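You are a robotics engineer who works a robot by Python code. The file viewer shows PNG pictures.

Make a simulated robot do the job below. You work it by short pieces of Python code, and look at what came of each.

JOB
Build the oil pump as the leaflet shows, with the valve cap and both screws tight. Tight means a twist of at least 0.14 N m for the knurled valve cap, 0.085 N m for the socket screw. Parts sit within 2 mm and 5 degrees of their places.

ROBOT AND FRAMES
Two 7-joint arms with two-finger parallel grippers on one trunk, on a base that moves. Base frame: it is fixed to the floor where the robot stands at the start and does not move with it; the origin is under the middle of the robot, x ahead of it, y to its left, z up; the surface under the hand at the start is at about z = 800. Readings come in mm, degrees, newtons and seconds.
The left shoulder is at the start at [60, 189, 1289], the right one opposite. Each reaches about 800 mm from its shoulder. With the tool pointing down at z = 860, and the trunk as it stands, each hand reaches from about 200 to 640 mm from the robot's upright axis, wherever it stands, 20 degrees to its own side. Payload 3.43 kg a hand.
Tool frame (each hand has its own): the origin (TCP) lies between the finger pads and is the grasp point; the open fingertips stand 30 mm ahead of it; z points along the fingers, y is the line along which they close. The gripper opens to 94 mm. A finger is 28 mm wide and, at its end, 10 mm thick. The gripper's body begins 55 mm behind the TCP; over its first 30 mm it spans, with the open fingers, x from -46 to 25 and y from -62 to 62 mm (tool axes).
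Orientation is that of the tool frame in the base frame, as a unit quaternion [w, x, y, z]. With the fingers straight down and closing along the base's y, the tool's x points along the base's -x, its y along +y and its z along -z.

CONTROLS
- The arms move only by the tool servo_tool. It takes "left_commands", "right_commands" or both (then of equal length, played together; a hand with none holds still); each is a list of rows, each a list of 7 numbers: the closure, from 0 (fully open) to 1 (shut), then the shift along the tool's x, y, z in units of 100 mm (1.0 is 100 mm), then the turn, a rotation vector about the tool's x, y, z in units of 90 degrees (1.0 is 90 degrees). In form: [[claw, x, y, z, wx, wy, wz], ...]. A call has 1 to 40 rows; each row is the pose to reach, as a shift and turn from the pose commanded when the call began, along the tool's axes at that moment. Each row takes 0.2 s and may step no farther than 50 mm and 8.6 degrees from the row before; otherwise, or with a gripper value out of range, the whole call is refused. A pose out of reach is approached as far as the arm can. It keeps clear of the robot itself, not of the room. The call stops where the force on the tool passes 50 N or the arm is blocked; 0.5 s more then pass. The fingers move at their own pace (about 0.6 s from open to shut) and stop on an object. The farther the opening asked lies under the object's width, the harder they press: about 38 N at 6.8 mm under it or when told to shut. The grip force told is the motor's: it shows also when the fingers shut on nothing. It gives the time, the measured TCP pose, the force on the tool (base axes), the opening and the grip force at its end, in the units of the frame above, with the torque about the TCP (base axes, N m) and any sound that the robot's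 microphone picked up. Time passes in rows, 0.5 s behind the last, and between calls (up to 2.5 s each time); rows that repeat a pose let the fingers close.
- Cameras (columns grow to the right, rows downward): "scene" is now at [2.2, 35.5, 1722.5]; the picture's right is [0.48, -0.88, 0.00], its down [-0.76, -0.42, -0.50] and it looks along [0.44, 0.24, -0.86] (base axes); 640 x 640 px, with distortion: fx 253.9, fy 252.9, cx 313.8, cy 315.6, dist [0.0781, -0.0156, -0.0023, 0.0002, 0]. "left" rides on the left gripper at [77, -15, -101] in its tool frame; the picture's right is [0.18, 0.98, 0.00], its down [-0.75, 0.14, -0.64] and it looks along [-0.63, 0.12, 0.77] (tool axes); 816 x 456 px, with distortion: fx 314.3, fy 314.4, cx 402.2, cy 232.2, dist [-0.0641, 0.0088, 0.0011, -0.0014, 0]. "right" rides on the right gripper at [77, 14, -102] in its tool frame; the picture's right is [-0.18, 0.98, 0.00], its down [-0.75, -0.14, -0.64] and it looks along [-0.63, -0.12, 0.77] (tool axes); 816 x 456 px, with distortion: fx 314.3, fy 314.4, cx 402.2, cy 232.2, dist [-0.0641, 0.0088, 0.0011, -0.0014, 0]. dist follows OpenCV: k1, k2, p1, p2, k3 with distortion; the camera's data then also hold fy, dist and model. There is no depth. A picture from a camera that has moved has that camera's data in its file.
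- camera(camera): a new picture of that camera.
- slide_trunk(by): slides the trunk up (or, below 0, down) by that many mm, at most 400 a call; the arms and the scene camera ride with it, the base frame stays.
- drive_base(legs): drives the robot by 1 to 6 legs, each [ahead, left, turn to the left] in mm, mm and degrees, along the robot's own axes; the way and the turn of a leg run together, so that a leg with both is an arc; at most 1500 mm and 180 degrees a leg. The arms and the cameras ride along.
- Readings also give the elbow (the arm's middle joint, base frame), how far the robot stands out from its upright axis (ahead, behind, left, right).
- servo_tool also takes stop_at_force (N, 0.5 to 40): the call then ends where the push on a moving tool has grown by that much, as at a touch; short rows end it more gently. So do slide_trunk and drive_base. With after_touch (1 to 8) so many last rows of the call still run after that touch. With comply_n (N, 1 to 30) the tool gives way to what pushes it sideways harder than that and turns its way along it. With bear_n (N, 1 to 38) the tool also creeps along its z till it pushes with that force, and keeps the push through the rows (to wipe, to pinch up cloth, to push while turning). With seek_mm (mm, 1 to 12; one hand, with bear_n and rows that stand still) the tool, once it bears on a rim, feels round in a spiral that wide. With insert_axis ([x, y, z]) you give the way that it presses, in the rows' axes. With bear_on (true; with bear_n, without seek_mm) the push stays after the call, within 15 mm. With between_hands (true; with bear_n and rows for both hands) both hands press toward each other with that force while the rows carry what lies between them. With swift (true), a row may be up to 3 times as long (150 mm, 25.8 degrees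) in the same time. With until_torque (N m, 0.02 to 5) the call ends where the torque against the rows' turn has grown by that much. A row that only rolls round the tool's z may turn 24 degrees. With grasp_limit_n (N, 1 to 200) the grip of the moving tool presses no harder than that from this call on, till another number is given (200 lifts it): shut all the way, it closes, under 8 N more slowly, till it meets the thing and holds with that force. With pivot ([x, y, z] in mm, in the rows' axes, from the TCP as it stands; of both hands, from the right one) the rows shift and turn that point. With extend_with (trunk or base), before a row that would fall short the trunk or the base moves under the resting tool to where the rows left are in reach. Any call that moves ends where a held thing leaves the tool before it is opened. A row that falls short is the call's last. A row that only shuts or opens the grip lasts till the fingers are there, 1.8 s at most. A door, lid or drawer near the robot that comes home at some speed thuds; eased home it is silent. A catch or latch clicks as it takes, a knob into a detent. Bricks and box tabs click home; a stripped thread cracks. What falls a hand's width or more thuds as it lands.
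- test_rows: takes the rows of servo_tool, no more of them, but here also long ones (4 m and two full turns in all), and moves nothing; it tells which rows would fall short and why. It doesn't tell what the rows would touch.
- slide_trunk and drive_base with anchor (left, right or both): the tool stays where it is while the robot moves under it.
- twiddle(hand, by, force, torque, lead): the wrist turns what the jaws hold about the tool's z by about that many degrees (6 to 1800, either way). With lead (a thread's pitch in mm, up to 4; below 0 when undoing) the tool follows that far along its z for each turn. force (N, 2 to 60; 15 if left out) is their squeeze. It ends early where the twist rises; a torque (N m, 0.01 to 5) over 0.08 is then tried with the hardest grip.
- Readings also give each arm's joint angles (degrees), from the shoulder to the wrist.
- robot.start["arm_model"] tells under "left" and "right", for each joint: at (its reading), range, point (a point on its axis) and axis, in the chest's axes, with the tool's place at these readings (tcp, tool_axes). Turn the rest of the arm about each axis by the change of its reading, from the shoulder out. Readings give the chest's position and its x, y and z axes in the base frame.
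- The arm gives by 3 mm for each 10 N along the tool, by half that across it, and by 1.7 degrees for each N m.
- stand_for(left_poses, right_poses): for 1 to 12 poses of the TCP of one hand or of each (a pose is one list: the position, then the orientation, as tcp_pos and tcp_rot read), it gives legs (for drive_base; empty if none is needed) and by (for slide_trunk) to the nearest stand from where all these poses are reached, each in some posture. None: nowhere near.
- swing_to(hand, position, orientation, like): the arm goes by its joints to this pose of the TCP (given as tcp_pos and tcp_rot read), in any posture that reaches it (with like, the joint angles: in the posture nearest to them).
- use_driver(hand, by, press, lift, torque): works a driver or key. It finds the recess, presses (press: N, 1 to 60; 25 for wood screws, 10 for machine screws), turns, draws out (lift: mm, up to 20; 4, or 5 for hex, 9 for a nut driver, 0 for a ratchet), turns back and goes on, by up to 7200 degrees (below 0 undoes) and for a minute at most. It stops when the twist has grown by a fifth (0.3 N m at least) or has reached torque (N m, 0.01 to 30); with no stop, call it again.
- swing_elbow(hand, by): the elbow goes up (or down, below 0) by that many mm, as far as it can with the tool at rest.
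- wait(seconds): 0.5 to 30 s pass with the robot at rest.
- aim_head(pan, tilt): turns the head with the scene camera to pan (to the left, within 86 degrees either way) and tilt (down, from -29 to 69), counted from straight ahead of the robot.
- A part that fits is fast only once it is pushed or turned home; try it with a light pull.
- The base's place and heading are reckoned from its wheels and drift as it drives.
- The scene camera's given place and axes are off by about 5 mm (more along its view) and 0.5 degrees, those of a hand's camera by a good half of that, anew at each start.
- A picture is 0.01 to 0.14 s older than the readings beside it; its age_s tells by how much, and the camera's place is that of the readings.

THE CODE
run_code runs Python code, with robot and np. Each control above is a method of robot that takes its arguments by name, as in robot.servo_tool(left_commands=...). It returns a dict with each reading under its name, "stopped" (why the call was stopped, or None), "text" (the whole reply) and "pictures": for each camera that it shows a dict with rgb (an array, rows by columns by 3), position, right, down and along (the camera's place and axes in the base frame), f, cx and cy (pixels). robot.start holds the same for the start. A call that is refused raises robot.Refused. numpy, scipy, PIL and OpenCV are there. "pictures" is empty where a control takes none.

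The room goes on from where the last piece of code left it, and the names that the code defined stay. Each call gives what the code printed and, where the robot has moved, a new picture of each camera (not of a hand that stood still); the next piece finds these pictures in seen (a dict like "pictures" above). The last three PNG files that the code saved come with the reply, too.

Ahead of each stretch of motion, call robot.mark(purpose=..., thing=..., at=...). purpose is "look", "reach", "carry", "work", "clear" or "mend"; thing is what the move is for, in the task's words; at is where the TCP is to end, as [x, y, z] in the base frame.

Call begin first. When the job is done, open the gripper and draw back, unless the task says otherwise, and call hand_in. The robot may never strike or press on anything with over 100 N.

Request:
begin()

```text
The code runs in /workdir/runs/start0.
time: 0.0
left_tcp_pos: [322.6, 393.9, 1155.7]
left_tcp_rot: [-0.002, 0.001, 1.0, -0.001]
left_ft_force: [0.4, 0.5, 0.7]
left_moment: [0.0, -0.02, -0.02]
left_grip_width: 93.7
left_grip_force: 0.1
left_joint angles: [38.0, 8.7, 25.7, 108.9, 0.0, 36.6, -37.9]
left_elbow: [172.9, 276.4, 1556.6]
right_tcp_pos: [346.3, 56.7, 1082.5]
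right_tcp_rot: [-0.001, 0.0, 1.0, -0.001]
right_ft_force: [0.5, 0.0, 0.1]
right_moment: [0.02, -0.03, 0.0]
right_grip_width: 94.0
right_grip_force: 0.0
right_joint angles: [-40.7, 34.3, 8.1, 110.7, 0.0, 26.8, 40.7]
right_elbow: [228.0, -43.1, 1513.0]
trunk travel left (down, up): [-861.0, 129.0]
robot x, y, heading: [3.3, 0.2, -0.1]
stands out: [400.0, 230.0, 457.0, 280.0]
chest position: [1.3, 1.4, 1289.2]
chest axes: [[1.0, 0.0, -0.0011], [0.0, 1.0, -0.0013], [0.0011, 0.0013, 1.0]]
head pan, tilt: [28.9, 59.7]
at 0 s; pictures: scene, right, left
```

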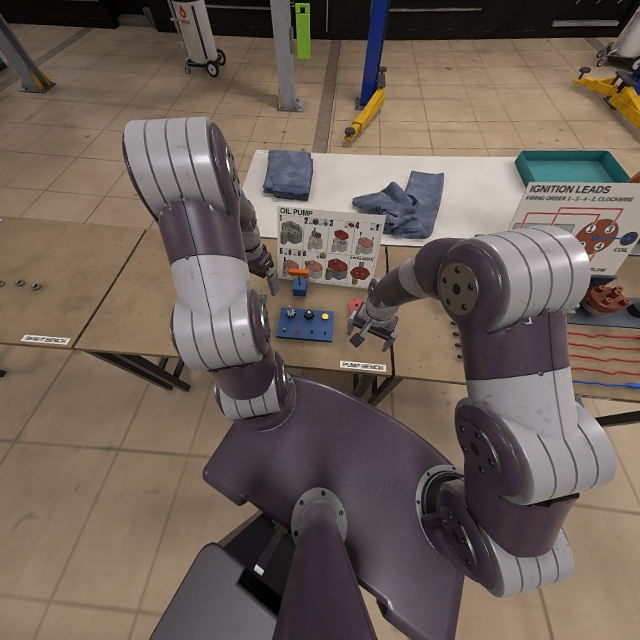

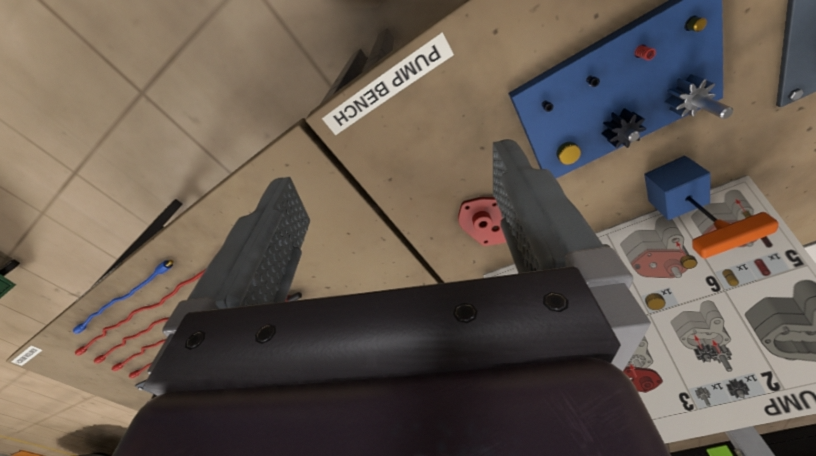

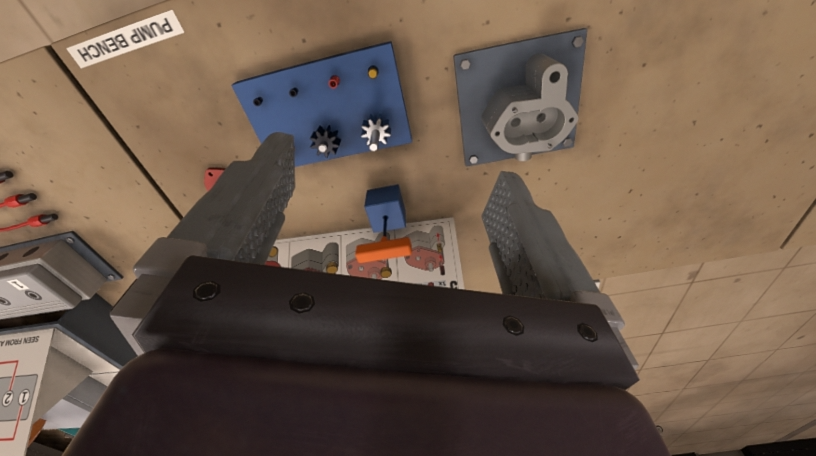

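```python
import numpy as np, cv2
from PIL import Image
print(robot.start.keys())
P=robot.start['pictures']
for k,v in P.items():
    print(k,{a:(b if a!='rgb' else b.shape) for a,b in v.items()})
print(robot.start['arm_model'])
def crop(p,x0,y0,x1,y1,s,name):
    im=Image.fromarray(p['rgb'][y0:y1,x0:x1]).resize(((x1-x0)*s,(y1-y0)*s),Image.LANCZOS); im.save(name)
crop(P['scene'],260,195,400,355,7,'a.png')
Image.fromarray(P['right']['rgb'][160:456,560:816][::-1,::-1]).resize((1024,1184),Image.LANCZOS).save('b.png')
crop(P['left'],200,10,620,300,3,'c.png')
print([m for m in dir(robot) if not m.startswith('_')])
```

```text
dict_keys(['stopped', 'text', 'time', 'left_tcp_pos', 'left_tcp_rot', 'left_ft_force', 'left_moment', 'left_grip_width', 'left_grip_force', 'left_joint angles', 'left_elbow', 'right_tcp_pos', 'right_tcp_rot', 'right_ft_force', 'right_moment', 'right_grip_width', 'right_grip_force', 'right_joint angles', 'right_elbow', 'trunk travel left (down, up)', 'robot x, y, heading', 'stands out', 'chest position', 'chest axes', 'head pan, tilt', 'pictures', 'arm_model'])
scene {'position': array([   2.2,   35.5, 1722.5]), 'right': array([ 4.828e-01, -8.757e-01,  6.000e-04]), 'down': array([-0.7564, -0.4174, -0.5037]), 'along': array([ 0.4413,  0.2427, -0.8639]), 'f': 253.9, 'cx': 313.8, 'cy': 315.6, 'fy': 252.9, 'dist': array([ 0.0781, -0.0156, -0.0023,  0.0002,  0.    ]), 'model': 'radial', 'age_s': 0.021, 'rgb': (640, 640, 3)}
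right {'position': array([ 268.3,   72.5, 1183.7]), 'right': array([0.1839, 0.9829, 0.    ]), 'down': array([ 0.7542, -0.1412,  0.6412]), 'along': array([ 0.6303, -0.1179, -0.7674]), 'f': 314.3, 'cx': 402.2, 'cy': 232.2, 'fy': 314.4, 'dist': array([-0.0641,  0.0088,  0.0011, -0.0014,  0.    ]), 'model': 'radial', 'age_s': 0.023, 'rgb': (456, 816, 3)}
left {'position': array([ 246.2,  381.1, 1257.9]), 'right': array([-1.838e-01,  9.830e-01,  9.000e-04]), 'down': array([0.7539, 0.1403, 0.6418]), 'along': array([ 0.6307,  0.1186, -0.7669]), 'f': 314.3, 'cx': 402.2, 'cy': 232.2, 'fy': 314.4, 'dist': array([-0.0641,  0.0088,  0.0011, -0.0014,  0.    ]), 'model': 'radial', 'age_s': 0.033, 'rgb': (456, 816, 3)}
{'left': {'at': [37.96, 8.73, 25.69, 108.94, -0.02, 36.62, -37.95], 'range': [[-129.0, 129.0], [-18.0, 155.0], [-26.0, 95.0], [2.0, 147.0], [-164.0, 164.0], [-115.0, 55.0], [-172.0, 172.0]], 'point': [[58.7, 187.2, -99.3], [58.5, 187.1, 0.7], [77.4, 201.7, 157.7], [170.5, 274.4, 269.2], [233.3, 323.3, 220.6], [320.0, 391.0, 73.2], [320.1, 391.2, 3.2]], 'axis': [[-0.0011, -0.0013, 1.0], [-0.6151, 0.7884, 0.0004], [-0.6151, 0.7884, 0.0004], [-0.6151, 0.7884, 0.0004], [-0.4714, -0.3682, 0.8014], [-0.6149, 0.7886, 0.0006], [-0.0012, -0.0017, 1.0]], 'slides': [False, False, False, False, False, False, False], 'tcp': [320.2, 391.4, -131.8], 'tool_axes': [[-1.0, 0.0001, -0.0012], [0.0, 1.0, 0.0017], [0.0012, 0.0017, -1.0]]}, 'right': {'at': [-40.74, 34.31, 8.11, 110.73, 0.02, 26.83, 40.71], 'range': [[-129.0, 129.0], [-18.0, 155.0], [-26.0, 95.0], [2.0, 147.0], [-164.0, 164.0], [-115.0, 55.0], [-172.0, 172.0]], 'point': [[58.7, -190.4, -99.8], [58.5, -190.5, 0.2], [126.2, -132.3, 131.5], [226.6, -45.8, 225.5], [279.8, -0.1, 164.1], [342.9, 54.4, 0.1], [343.0, 54.5, -69.9]], 'axis':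 [[0.0011, 0.0013, -1.0], [-0.6526, 0.7577, 0.0003], [-0.6526, 0.7577, 0.0003], [-0.6526, 0.7577, 0.0003], [0.3432, 0.296, -0.8914], [-0.6524, 0.7579, 0.0004], [0.0013, 0.0017, -1.0]], 'slides': [False, False, False, False, False, False, False], 'tcp': [343.2, 54.7, -204.9], 'tool_axes': [[-1.0, -0.0002, -0.0013], [-0.0002, 1.0, 0.0017], [0.0013, 0.0017, -1.0]]}}
['Refused', 'start']
at 0 s; pictures: a.png, b.png, c.png
```

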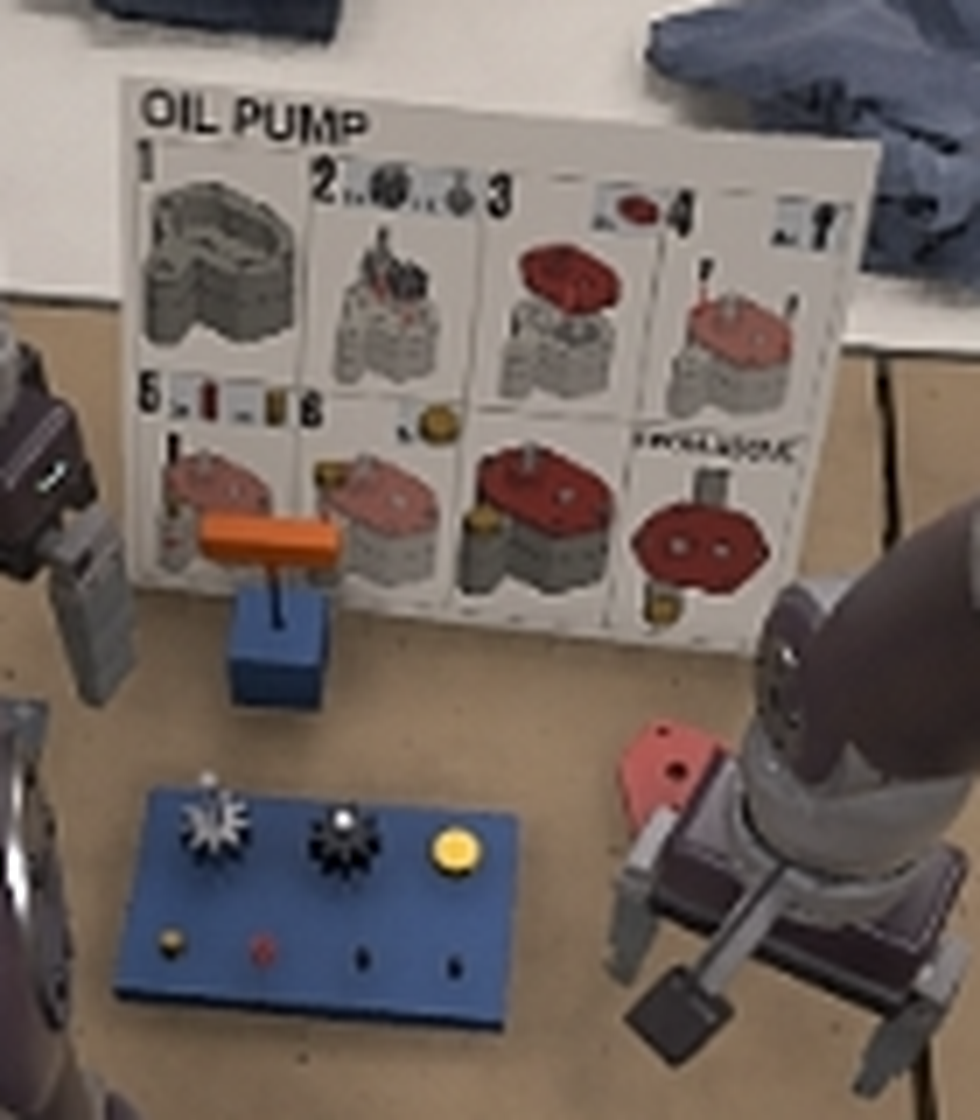

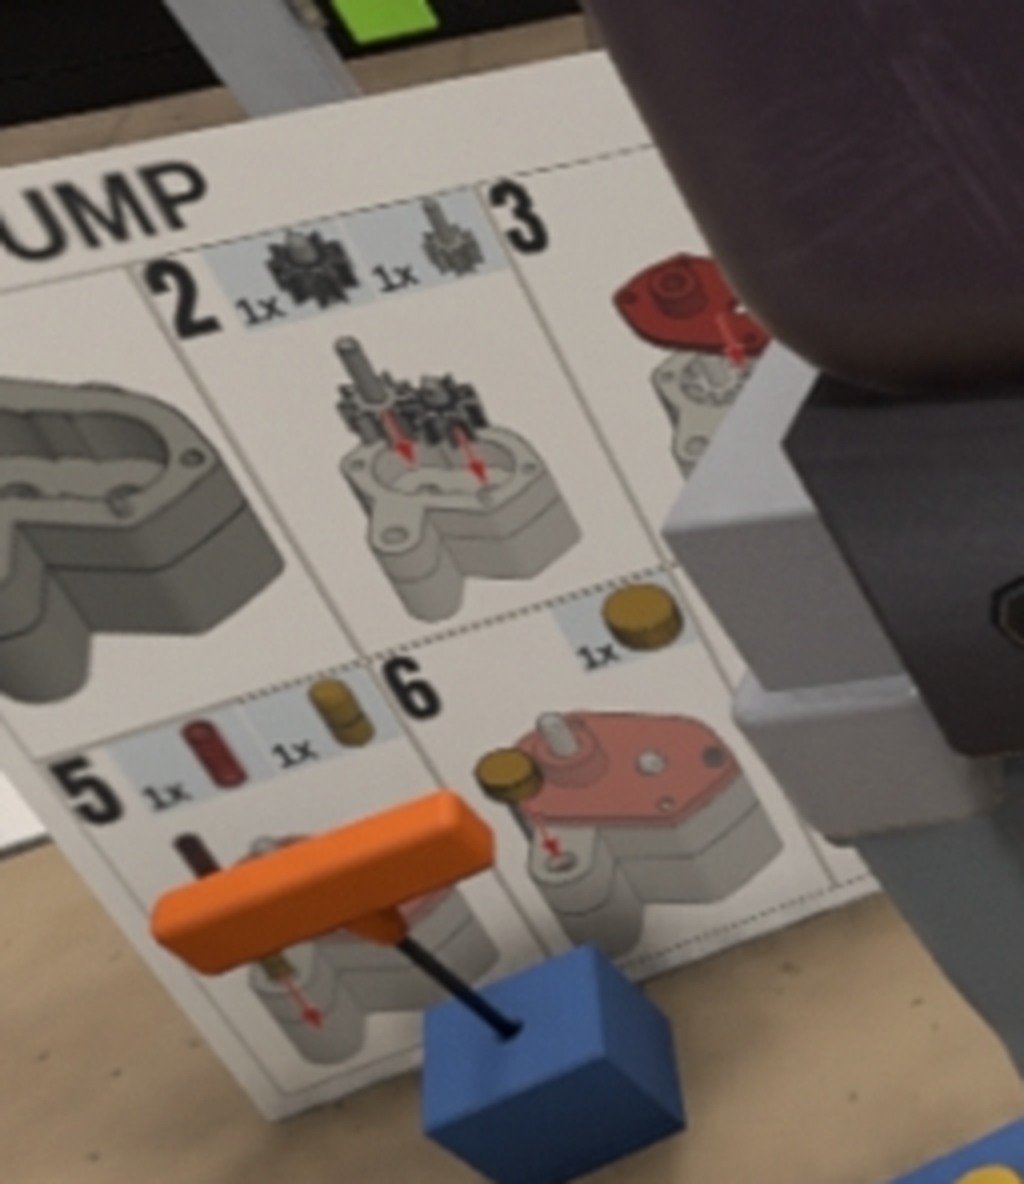

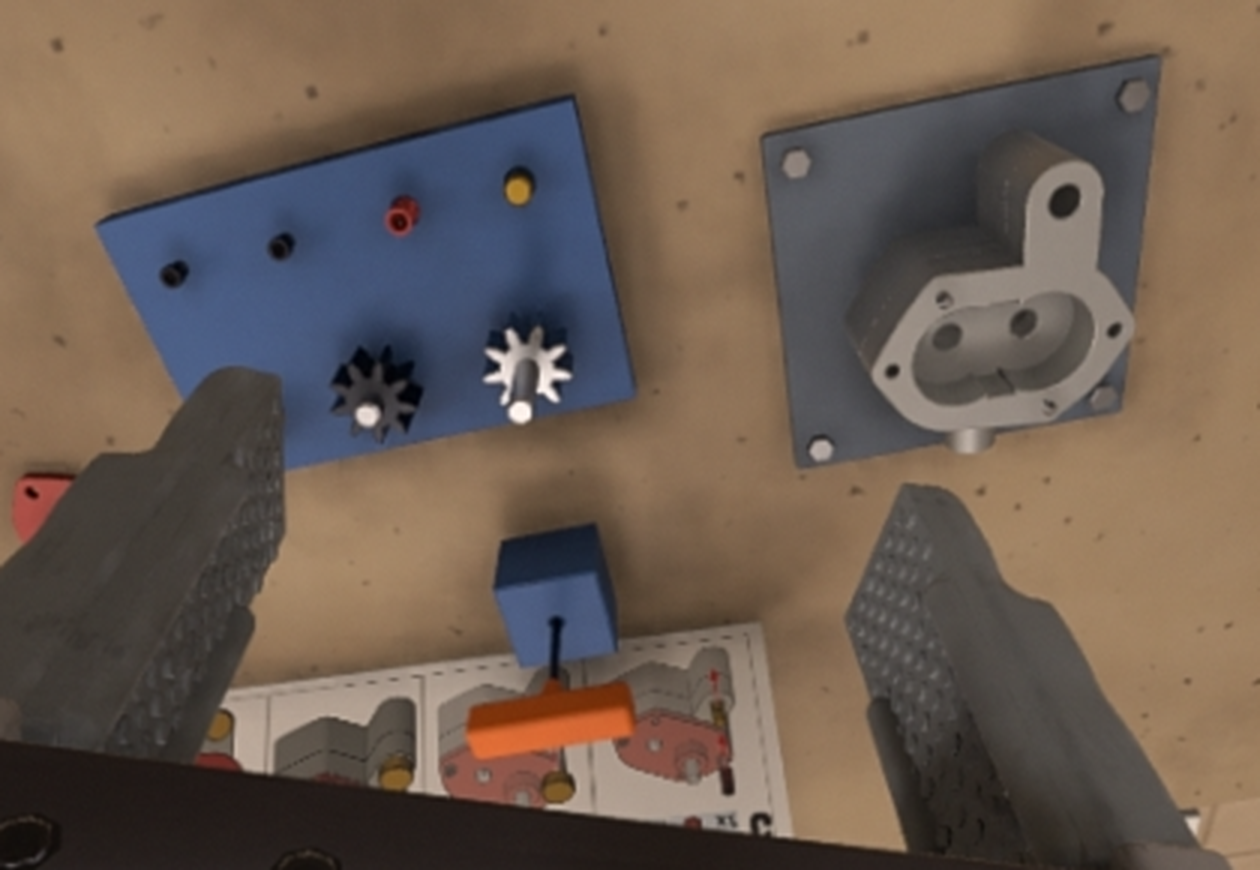

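```python
from scipy.spatial.transform import Rotation as Rot
from scipy.optimize import least_squares
def Kd(p):
    return np.array([[p['f'],0,p['cx']],[0,p.get('fy',p['f']),p['cy']],[0,0,1.]]), np.array(p.get('dist',np.zeros(5)),float)
def Rc(p):
    M=np.array([p['right'],p['down'],p['along']],float)
    U,S,Vt=np.linalg.svd(M); return U@Vt
def proj(p,X):
    X=np.asarray(X,float); sh=X.shape[:-1]
    c=(X.reshape(-1,3)-p['position'])@Rc(p).T
    K,d=Kd(p)
    x=c[:,0]/c[:,2]; y=c[:,1]/c[:,2]; r2=x*x+y*y
    k=1+d[0]*r2+d[1]*r2*r2+d[4]*r2**3
    xd=x*k+2*d[2]*x*y+d[3]*(r2+2*x*x); yd=y*k+d[2]*(r2+2*y*y)+2*d[3]*x*y
    return np.stack([K[0,0]*xd+K[0,2],K[1,1]*yd+K[1,2]],-1).reshape(sh+(2,))
def ray(p,uv):
    K,d=Kd(p)
    n=cv2.undistortPointsIter(np.array([[uv]],float),K,d,None,None,(cv2.TERM_CRITERIA_COUNT|cv2.TERM_CRITERIA_EPS,100,1e-10))[0,0]
    v=np.array([n[0],n[1],1.])@Rc(p); return v/np.linalg.norm(v)
def onz(p,uv,z):
    v=ray(p,uv); o=np.array(p['position']); return o+v*(z-o[2])/v[2]
def tri(obs):
    A=np.zeros((3,3)); b=np.zeros(3)
    for p,uv in obs:
        v=ray(p,uv); M=np.eye(3)-np.outer(v,v); A+=M; b+=M@p['position']
    X=np.linalg.solve(A,b)
    return X.round(1),[np.round(proj(p,X)-uv,1) for p,uv in obs]
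def ortho(p,cx,cy,z,half,s,name=None,grid=10):
    # top view: up = +x, left = +y
    n=int(2*half*s)
    r,c=np.mgrid[0:n,0:n]
    X=np.stack([cx+half-(r+.5)/s, cy+half-(c+.5)/s, np.full((n,n),float(z))],-1)
    uv=proj(p,X).astype(np.float32)
    im=cv2.remap(np.ascontiguousarray(p['rgb']),uv[...,0],uv[...,1],cv2.INTER_CUBIC)
    if grid:
        for g in np.arange(np.ceil((cx-half)/grid)*grid,cx+half,grid):
            rr=int((cx+half-g)*s); cv2.line(im,(0,rr),(12,rr),(255,255,0),1); cv2.putText(im,'%d'%g,(14,rr+4),0,0.4,(255,255,0),1)
            for h in np.arange(np.ceil((cy-half)/grid)*grid,cy+half,grid):
                cv2.circle(im,(int((cy+half-h)*s),rr),1,(0,255,0),-1)
        for g in np.arange(np.ceil((cy-half)/grid)*grid,cy+half,grid):
            cc=int((cy+half-g)*s); cv2.line(im,(cc,0),(cc,12),(255,255,0),1); cv2.putText(im,'%d'%g,(cc-12,24),0,0.4,(255,255,0),1)
    if name: Image.fromarray(im).save(name)
    return im
def snap(cam,n=6):
    ps=[robot.camera(camera=cam)['pictures'][cam] for i in range(n)]
    p=dict(ps[-1]); p['rgb']=np.clip(np.mean([q['rgb'].astype(float) for q in ps],0)+.5,0,255).astype(np.uint8); return p
L0=snap('left');R0=snap('right');S0=snap('scene')
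def cl(x,y): return (200+(x+.5)/3-.5,10+(y+.5)/3-.5)
def cs(x,y): return (260+(x+.5)/7-.5,195+(y+.5)/7-.5)
print('drive top',tri([(L0,cl(520,411)),(R0,(727,112)),(S0,cs(208,778))]))
print('idler top',tri([(L0,cl(367,415)),(R0,(635,138)),(S0,cs(344,819))]))
print('plunger',tri([(L0,cl(518,189)),(R0,(700,24)),(S0,cs(172,938))]))
print('tray corner',tri([(L0,cl(97,226)),(R0,(510,95)),(S0,cs(503,1019))]))
crop(R0,440,0,816,270,4,'b.png')
crop(L0,440,20,600,180,7,'c.png')
crop(L0,220,30,430,280,5,'a.png')
```

```text
drive top (array([421.9, 376.5, 883.4]), [array([-0. ,  0.2]), array([-0. ,  1.6]), array([-0.2,  0.4])])
idler top (array([451.2, 306.8, 853.6]), [array([-0.3,  0.7]), array([-0.3,  0.2]), array([-0.3,  0.2])])
plunger (array([348. , 361.2, 829.2]), [array([-0.8,  0.6]), array([-0.5,  1. ]), array([-0.4,  0.2])])
tray corner (array([397.8, 175.5, 814.1]), [array([-0.3, -0.1]), array([1. , 3.2]), array([-0.3,  0.9])])
at 0 s; pictures: b.png, c.png, a.png
```

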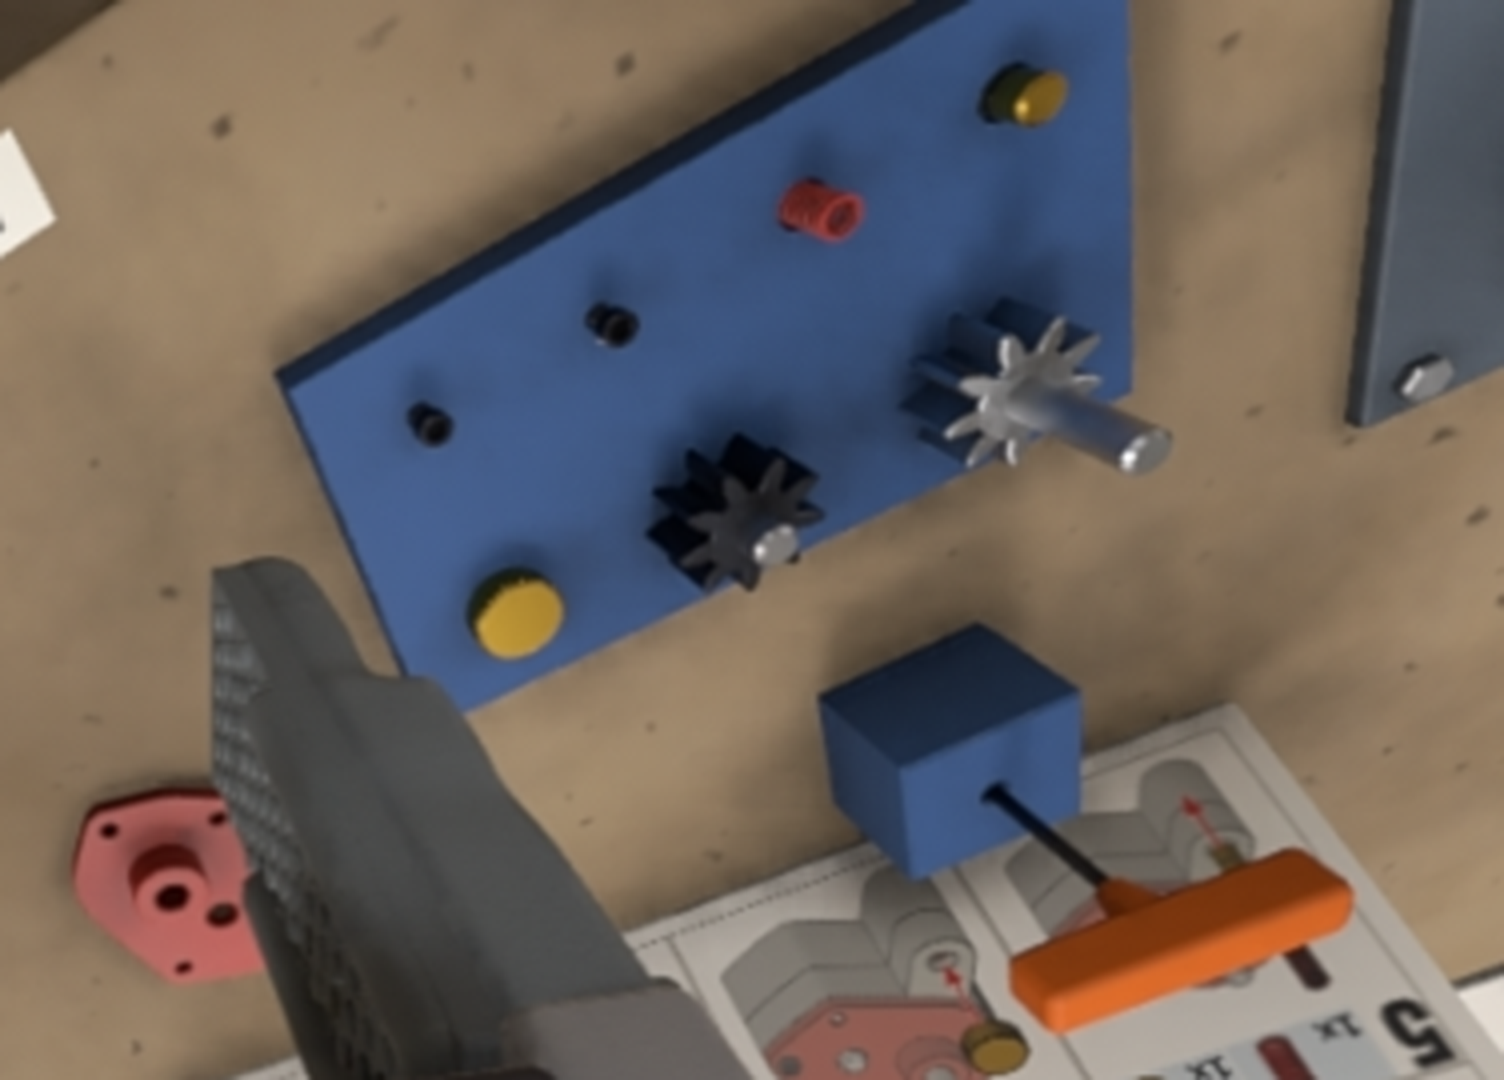

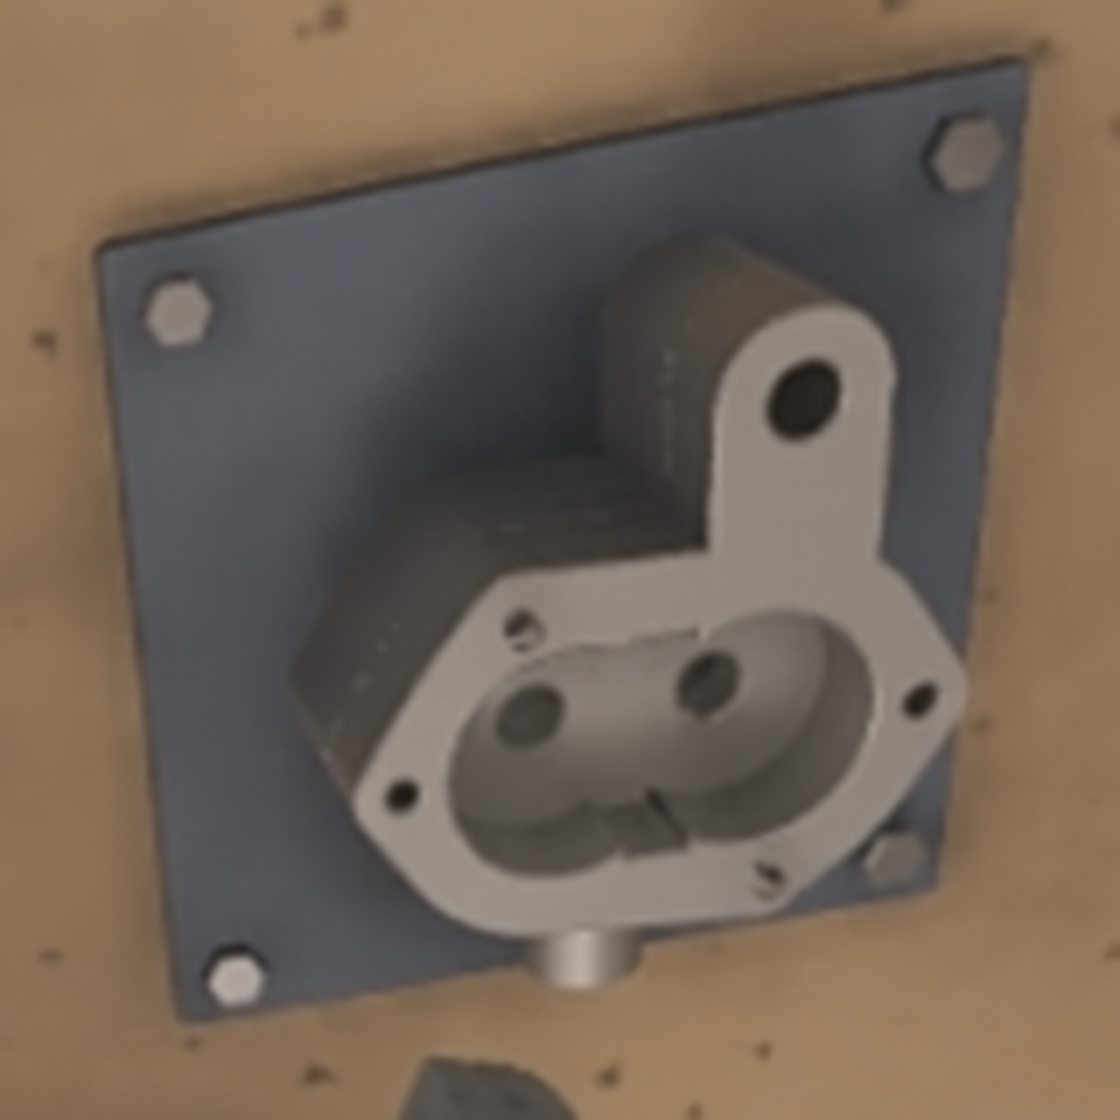

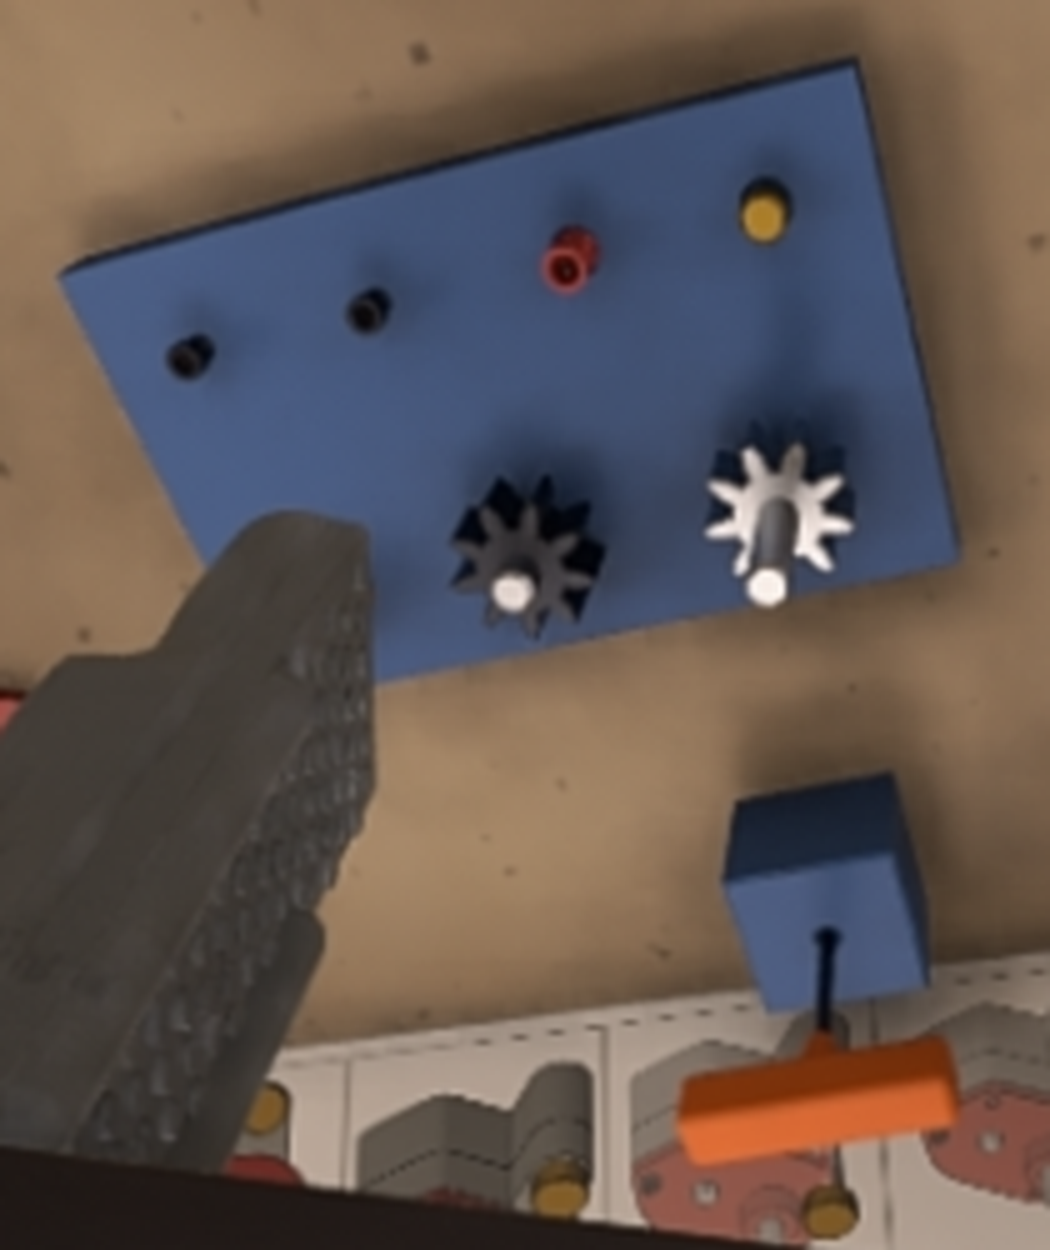

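```python
def cr(x,y): return (440+(x+.5)/4-.5,(y+.5)/4-.5)
def ca(x,y): return (220+(x+.5)/5-.5,30+(y+.5)/5-.5)
def cc(x,y): return (440+(x+.5)/7-.5,20+(y+.5)/7-.5)
T={'drive':[(L0,ca(767,586)),(R0,cr(1145,451)),(S0,cs(208,778))],
'idler':[(L0,ca(512,591)),(R0,cr(775,544)),(S0,cs(344,819))],
'plunger':[(L0,ca(764,214)),(R0,cr(1040,97)),(S0,cs(172,938))],
'spring':[(L0,ca(566,270)),(R0,cr(840,216)),(S0,cs(262,946))],
'screw1':[(L0,ca(366,314)),(R0,cr(620,328)),(S0,cs(362,956))],
'screw2':[(L0,ca(186,360)),(R0,cr(435,428)),(S0,cs(455,966))],
'cap':[(R0,cr(519,618)),(S0,cs(456,849))],
'bolt':[(L0,cc(236,977)),(R0,cr(1428,378))],
'keyhole':[(L0,ca(828,936)),(R0,cr(994,793)),(S0,cs(279,623))],
'keytop':[(L0,ca(822,1120)),(R0,cr(1195,950)),(S0,cs(271,530))],
'tray1':[(L0,ca(60,275)),(R0,cr(286,388)),(S0,cs(503,1019))],
'tray2':[(L0,ca(960,556)),(R0,cr(1132,388)),(S0,cs(153,788))],
'boss':[(R0,cr(172,897)),(S0,cs(678,770))],
}
for k,v in T.items(): print(k,tri(v))
ortho(L0,400,330,814,260,2,'a.png',50)
ortho(S0,450,300,814,260,2,'b.png',50)
ortho(L0,370,515,860,80,6,'c.png',10)
```

```text
drive (array([422.5, 376.7, 882.3]), [array([0.1, 0.2]), array([0.2, 1.5]), array([-0.1,  0.4])])
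idler (array([451.2, 306.7, 851.3]), [array([0. , 0.2]), array([0.1, 1.8]), array([-0.2,  0.5])])
plunger (array([347.9, 361.3, 828.8]), [array([-0.8,  0.7]), array([-0.3,  1. ]), array([-0.4,  0.3])])
spring (array([368.3, 313.5, 832.1]), [array([-0.4, -0.2]), array([-0.8,  0.7]), array([-0.3, -0. ])])
screw1 (array([389.9, 261.6, 829.3]), [array([-0.4,  0.4]), array([-0.4,  0.9]), array([-0.4,  0.2])])
screw2 (array([409.9, 213.1, 829. ]), [array([-0.3,  0.2]), array([-0.6,  1. ]), array([-0.4,  0.2])])
cap (array([479.4, 248.5, 823.4]), [array([-0.2,  1.9]), array([-0.3,  0.5])])
bolt (array([447.3, 532.6, 809.5]), [array([ 0.1, -0.3]), array([-0.1,  0.3])])
keyhole (array([557.7, 411.9, 846.9]), [array([0.3, 0.4]), array([0.1, 0.9]), array([-0. ,  0.4])])
keytop (array([558.8, 414. , 930.4]), [array([ 0.6, -0.5]), array([-0.5,  2.9]), array([-0.3,  0.6])])
tray1 (array([397.6, 175.8, 815.9]), [array([-0.3,  0.6]), array([0.5, 1.9]), array([-0.3,  0.7])])
tray2 (array([434.5, 430.3, 815.3]), [array([-0.4,  0.4]), array([-0.3,  0.6]), array([-0.3,  0.2])])
boss (array([700.7, 171.5, 665.7]), [array([ 3.5, -1.2]), array([1.5, 0.3])])
at 0 s; pictures: a.png, b.png, c.png
```

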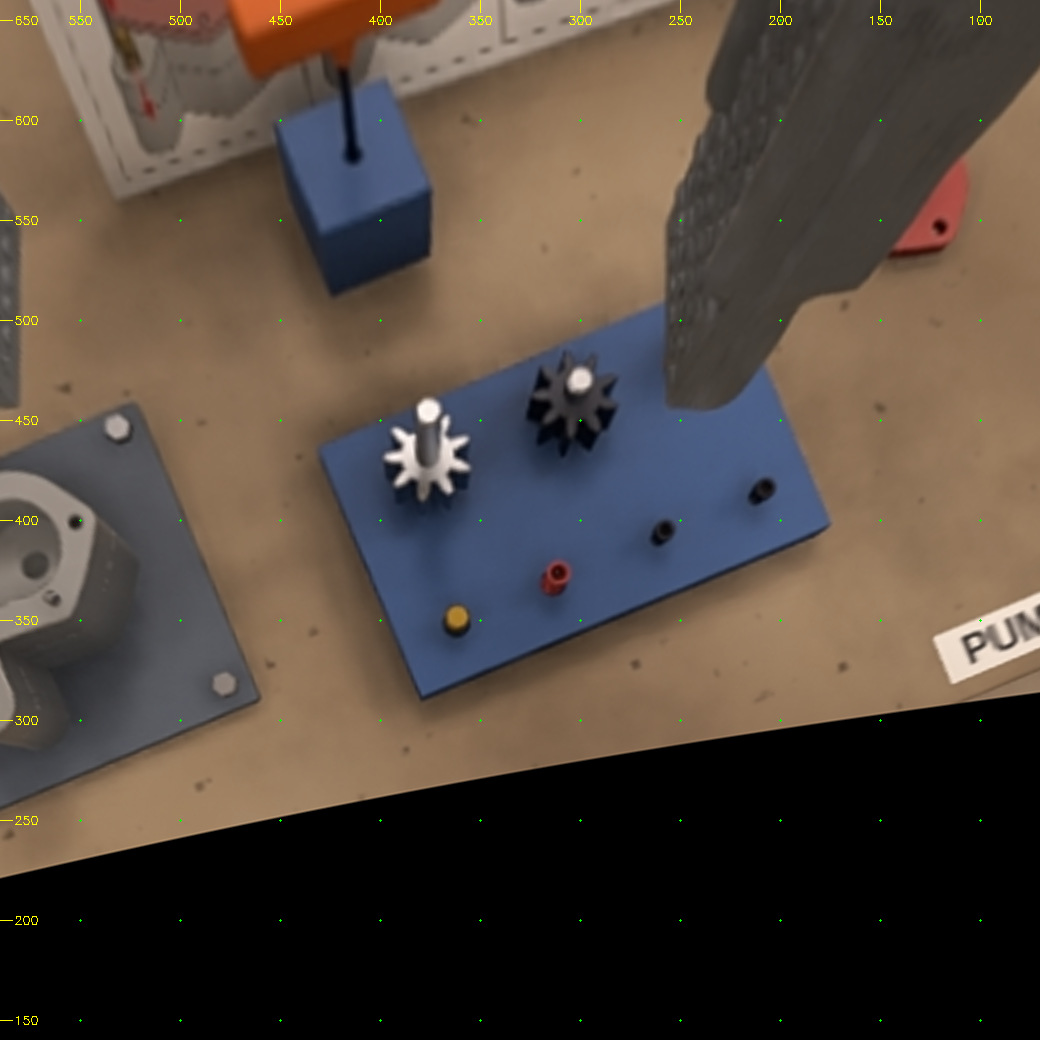

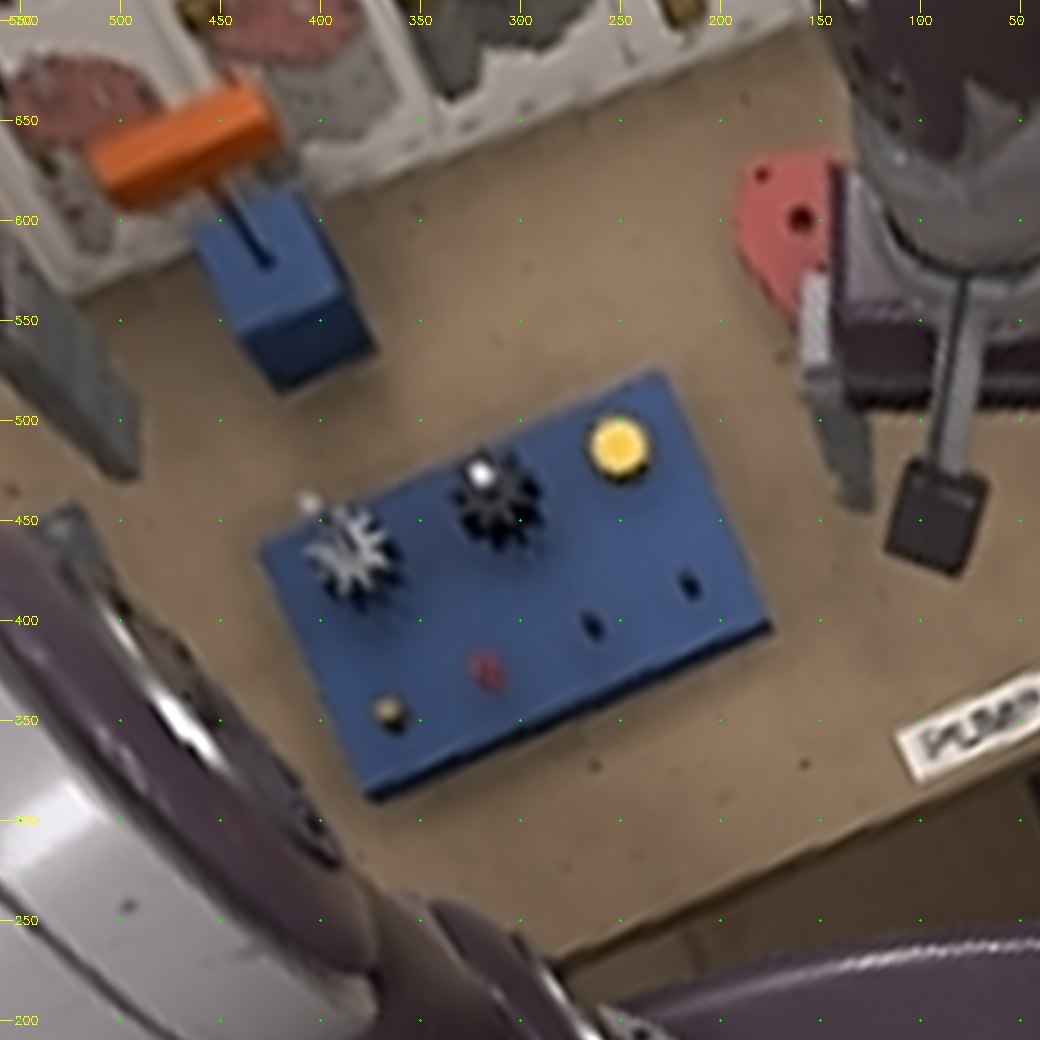

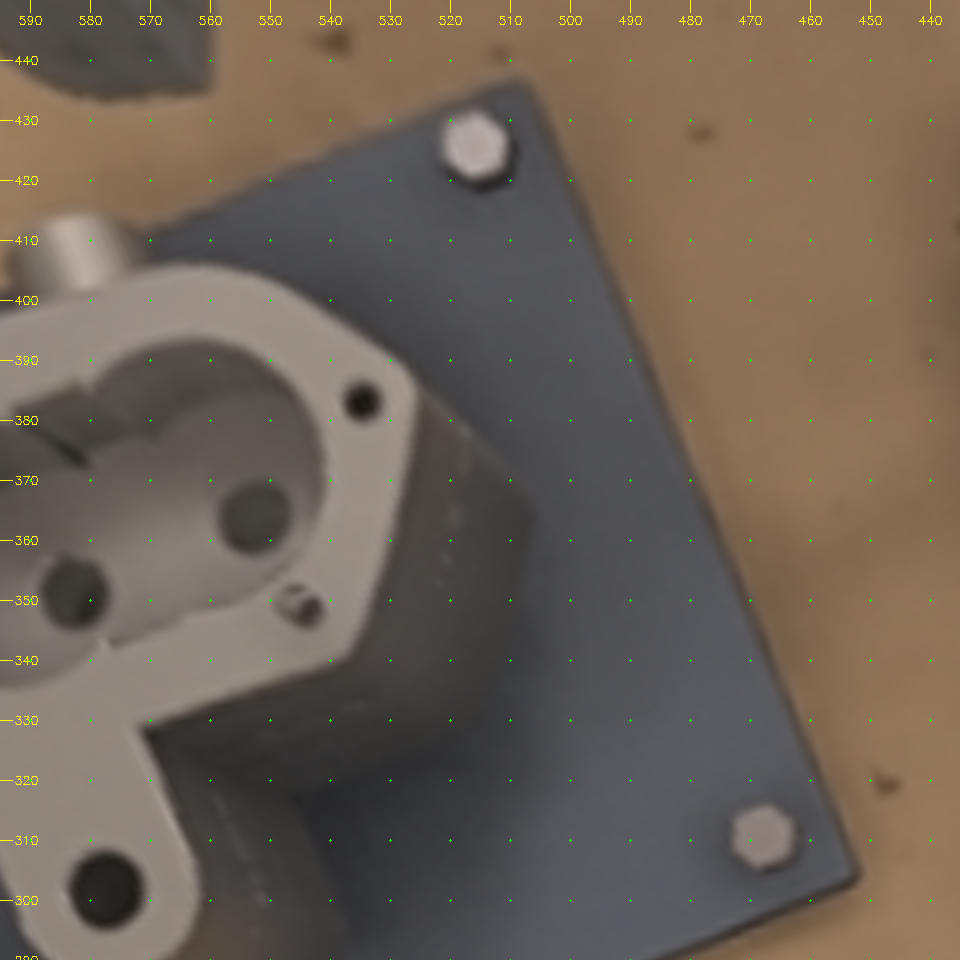

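```python
D0=np.diag([-1.,1,-1])
def Ryaw(y): return Rot.from_euler('z',y,degrees=True).as_matrix()@D0
def q2R(q): return Rot.from_quat([q[1],q[2],q[3],q[0]]).as_matrix()
def R2q(R): q=Rot.from_matrix(R).as_quat(); return [q[3],q[0],q[1],q[2]]
st=robot.start
def pose(h='left',s=None):
    s=s or st
    return np.array(s[h+'_tcp_pos'],float),q2R(s[h+'_tcp_rot'])
def yawof(R): M=R@D0; return np.degrees(np.arctan2(M[1,0]-M[0,1],M[0,0]+M[1,1]))
def clo(w): return float(np.clip(1-w/94.,0,1))
claw={'left':0.,'right':0.}
def row(h,p,R,c):
    p0,R0_=pose(h)
    return [c]+list(R0_.T@(np.array(p)-p0)/100)+list(Rot.from_matrix(R0_.T@R).as_rotvec(degrees=True)/90)
def show(r,h='left'):
    p,R=pose(h,r)
    print('t',r['time'],'stop',r['stopped'],'| p',p,'yaw %.2f'%yawof(R),'zax',R[:,2].round(4),'| F',r[h+'_ft_force'],'M',r[h+'_moment'],'w',r[h+'_grip_width'],'gf',r[h+'_grip_force'],'chest',r.get('chest position'),'q',r.get(h+'_joint angles'))
for nm,p,y in [('idler',(451,307,872),22.7),('cover',(574,141,838),100),('key',(558,414,935),22.7),('keyup',(558,414,1010),22.7),('hous',(355,592,892),22.7),('houskey',(343,622,1000),22.7),('screw2',(410,213,850),22.7),('cap',(479,248,846),22.7)]:
    r=robot.test_rows(left_commands=[row('left',p,Ryaw(y),0.5)])
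    print(nm,r['text'])
print('leaflet BL',tri([(L0,cl(760,623)),(R0,cr(1232,703))]))
print(onz(S0,cs(795,660),800), onz(S0,cs(135,588),800))
ortho(L0,350,580,860,75,7,'c.png',10)
ortho(R0,585,150,808,70,7,'b.png',10)
```

```text
idler every row is in reach
cover every row is in reach
key every row is in reach
keyup every row is in reach
hous every row is in reach
houskey every row is in reach
screw2 every row is in reach
cap every row is in reach
leaflet BL (array([568.5, 536.1, 802. ]), [array([ 0.1, -0.4]), array([-0. ,  0.5])])
[722.29867927 129.94446374 800.        ] [568.58989791 529.84706243 800.        ]
at 0 s; pictures: scene, c.png, b.png
```

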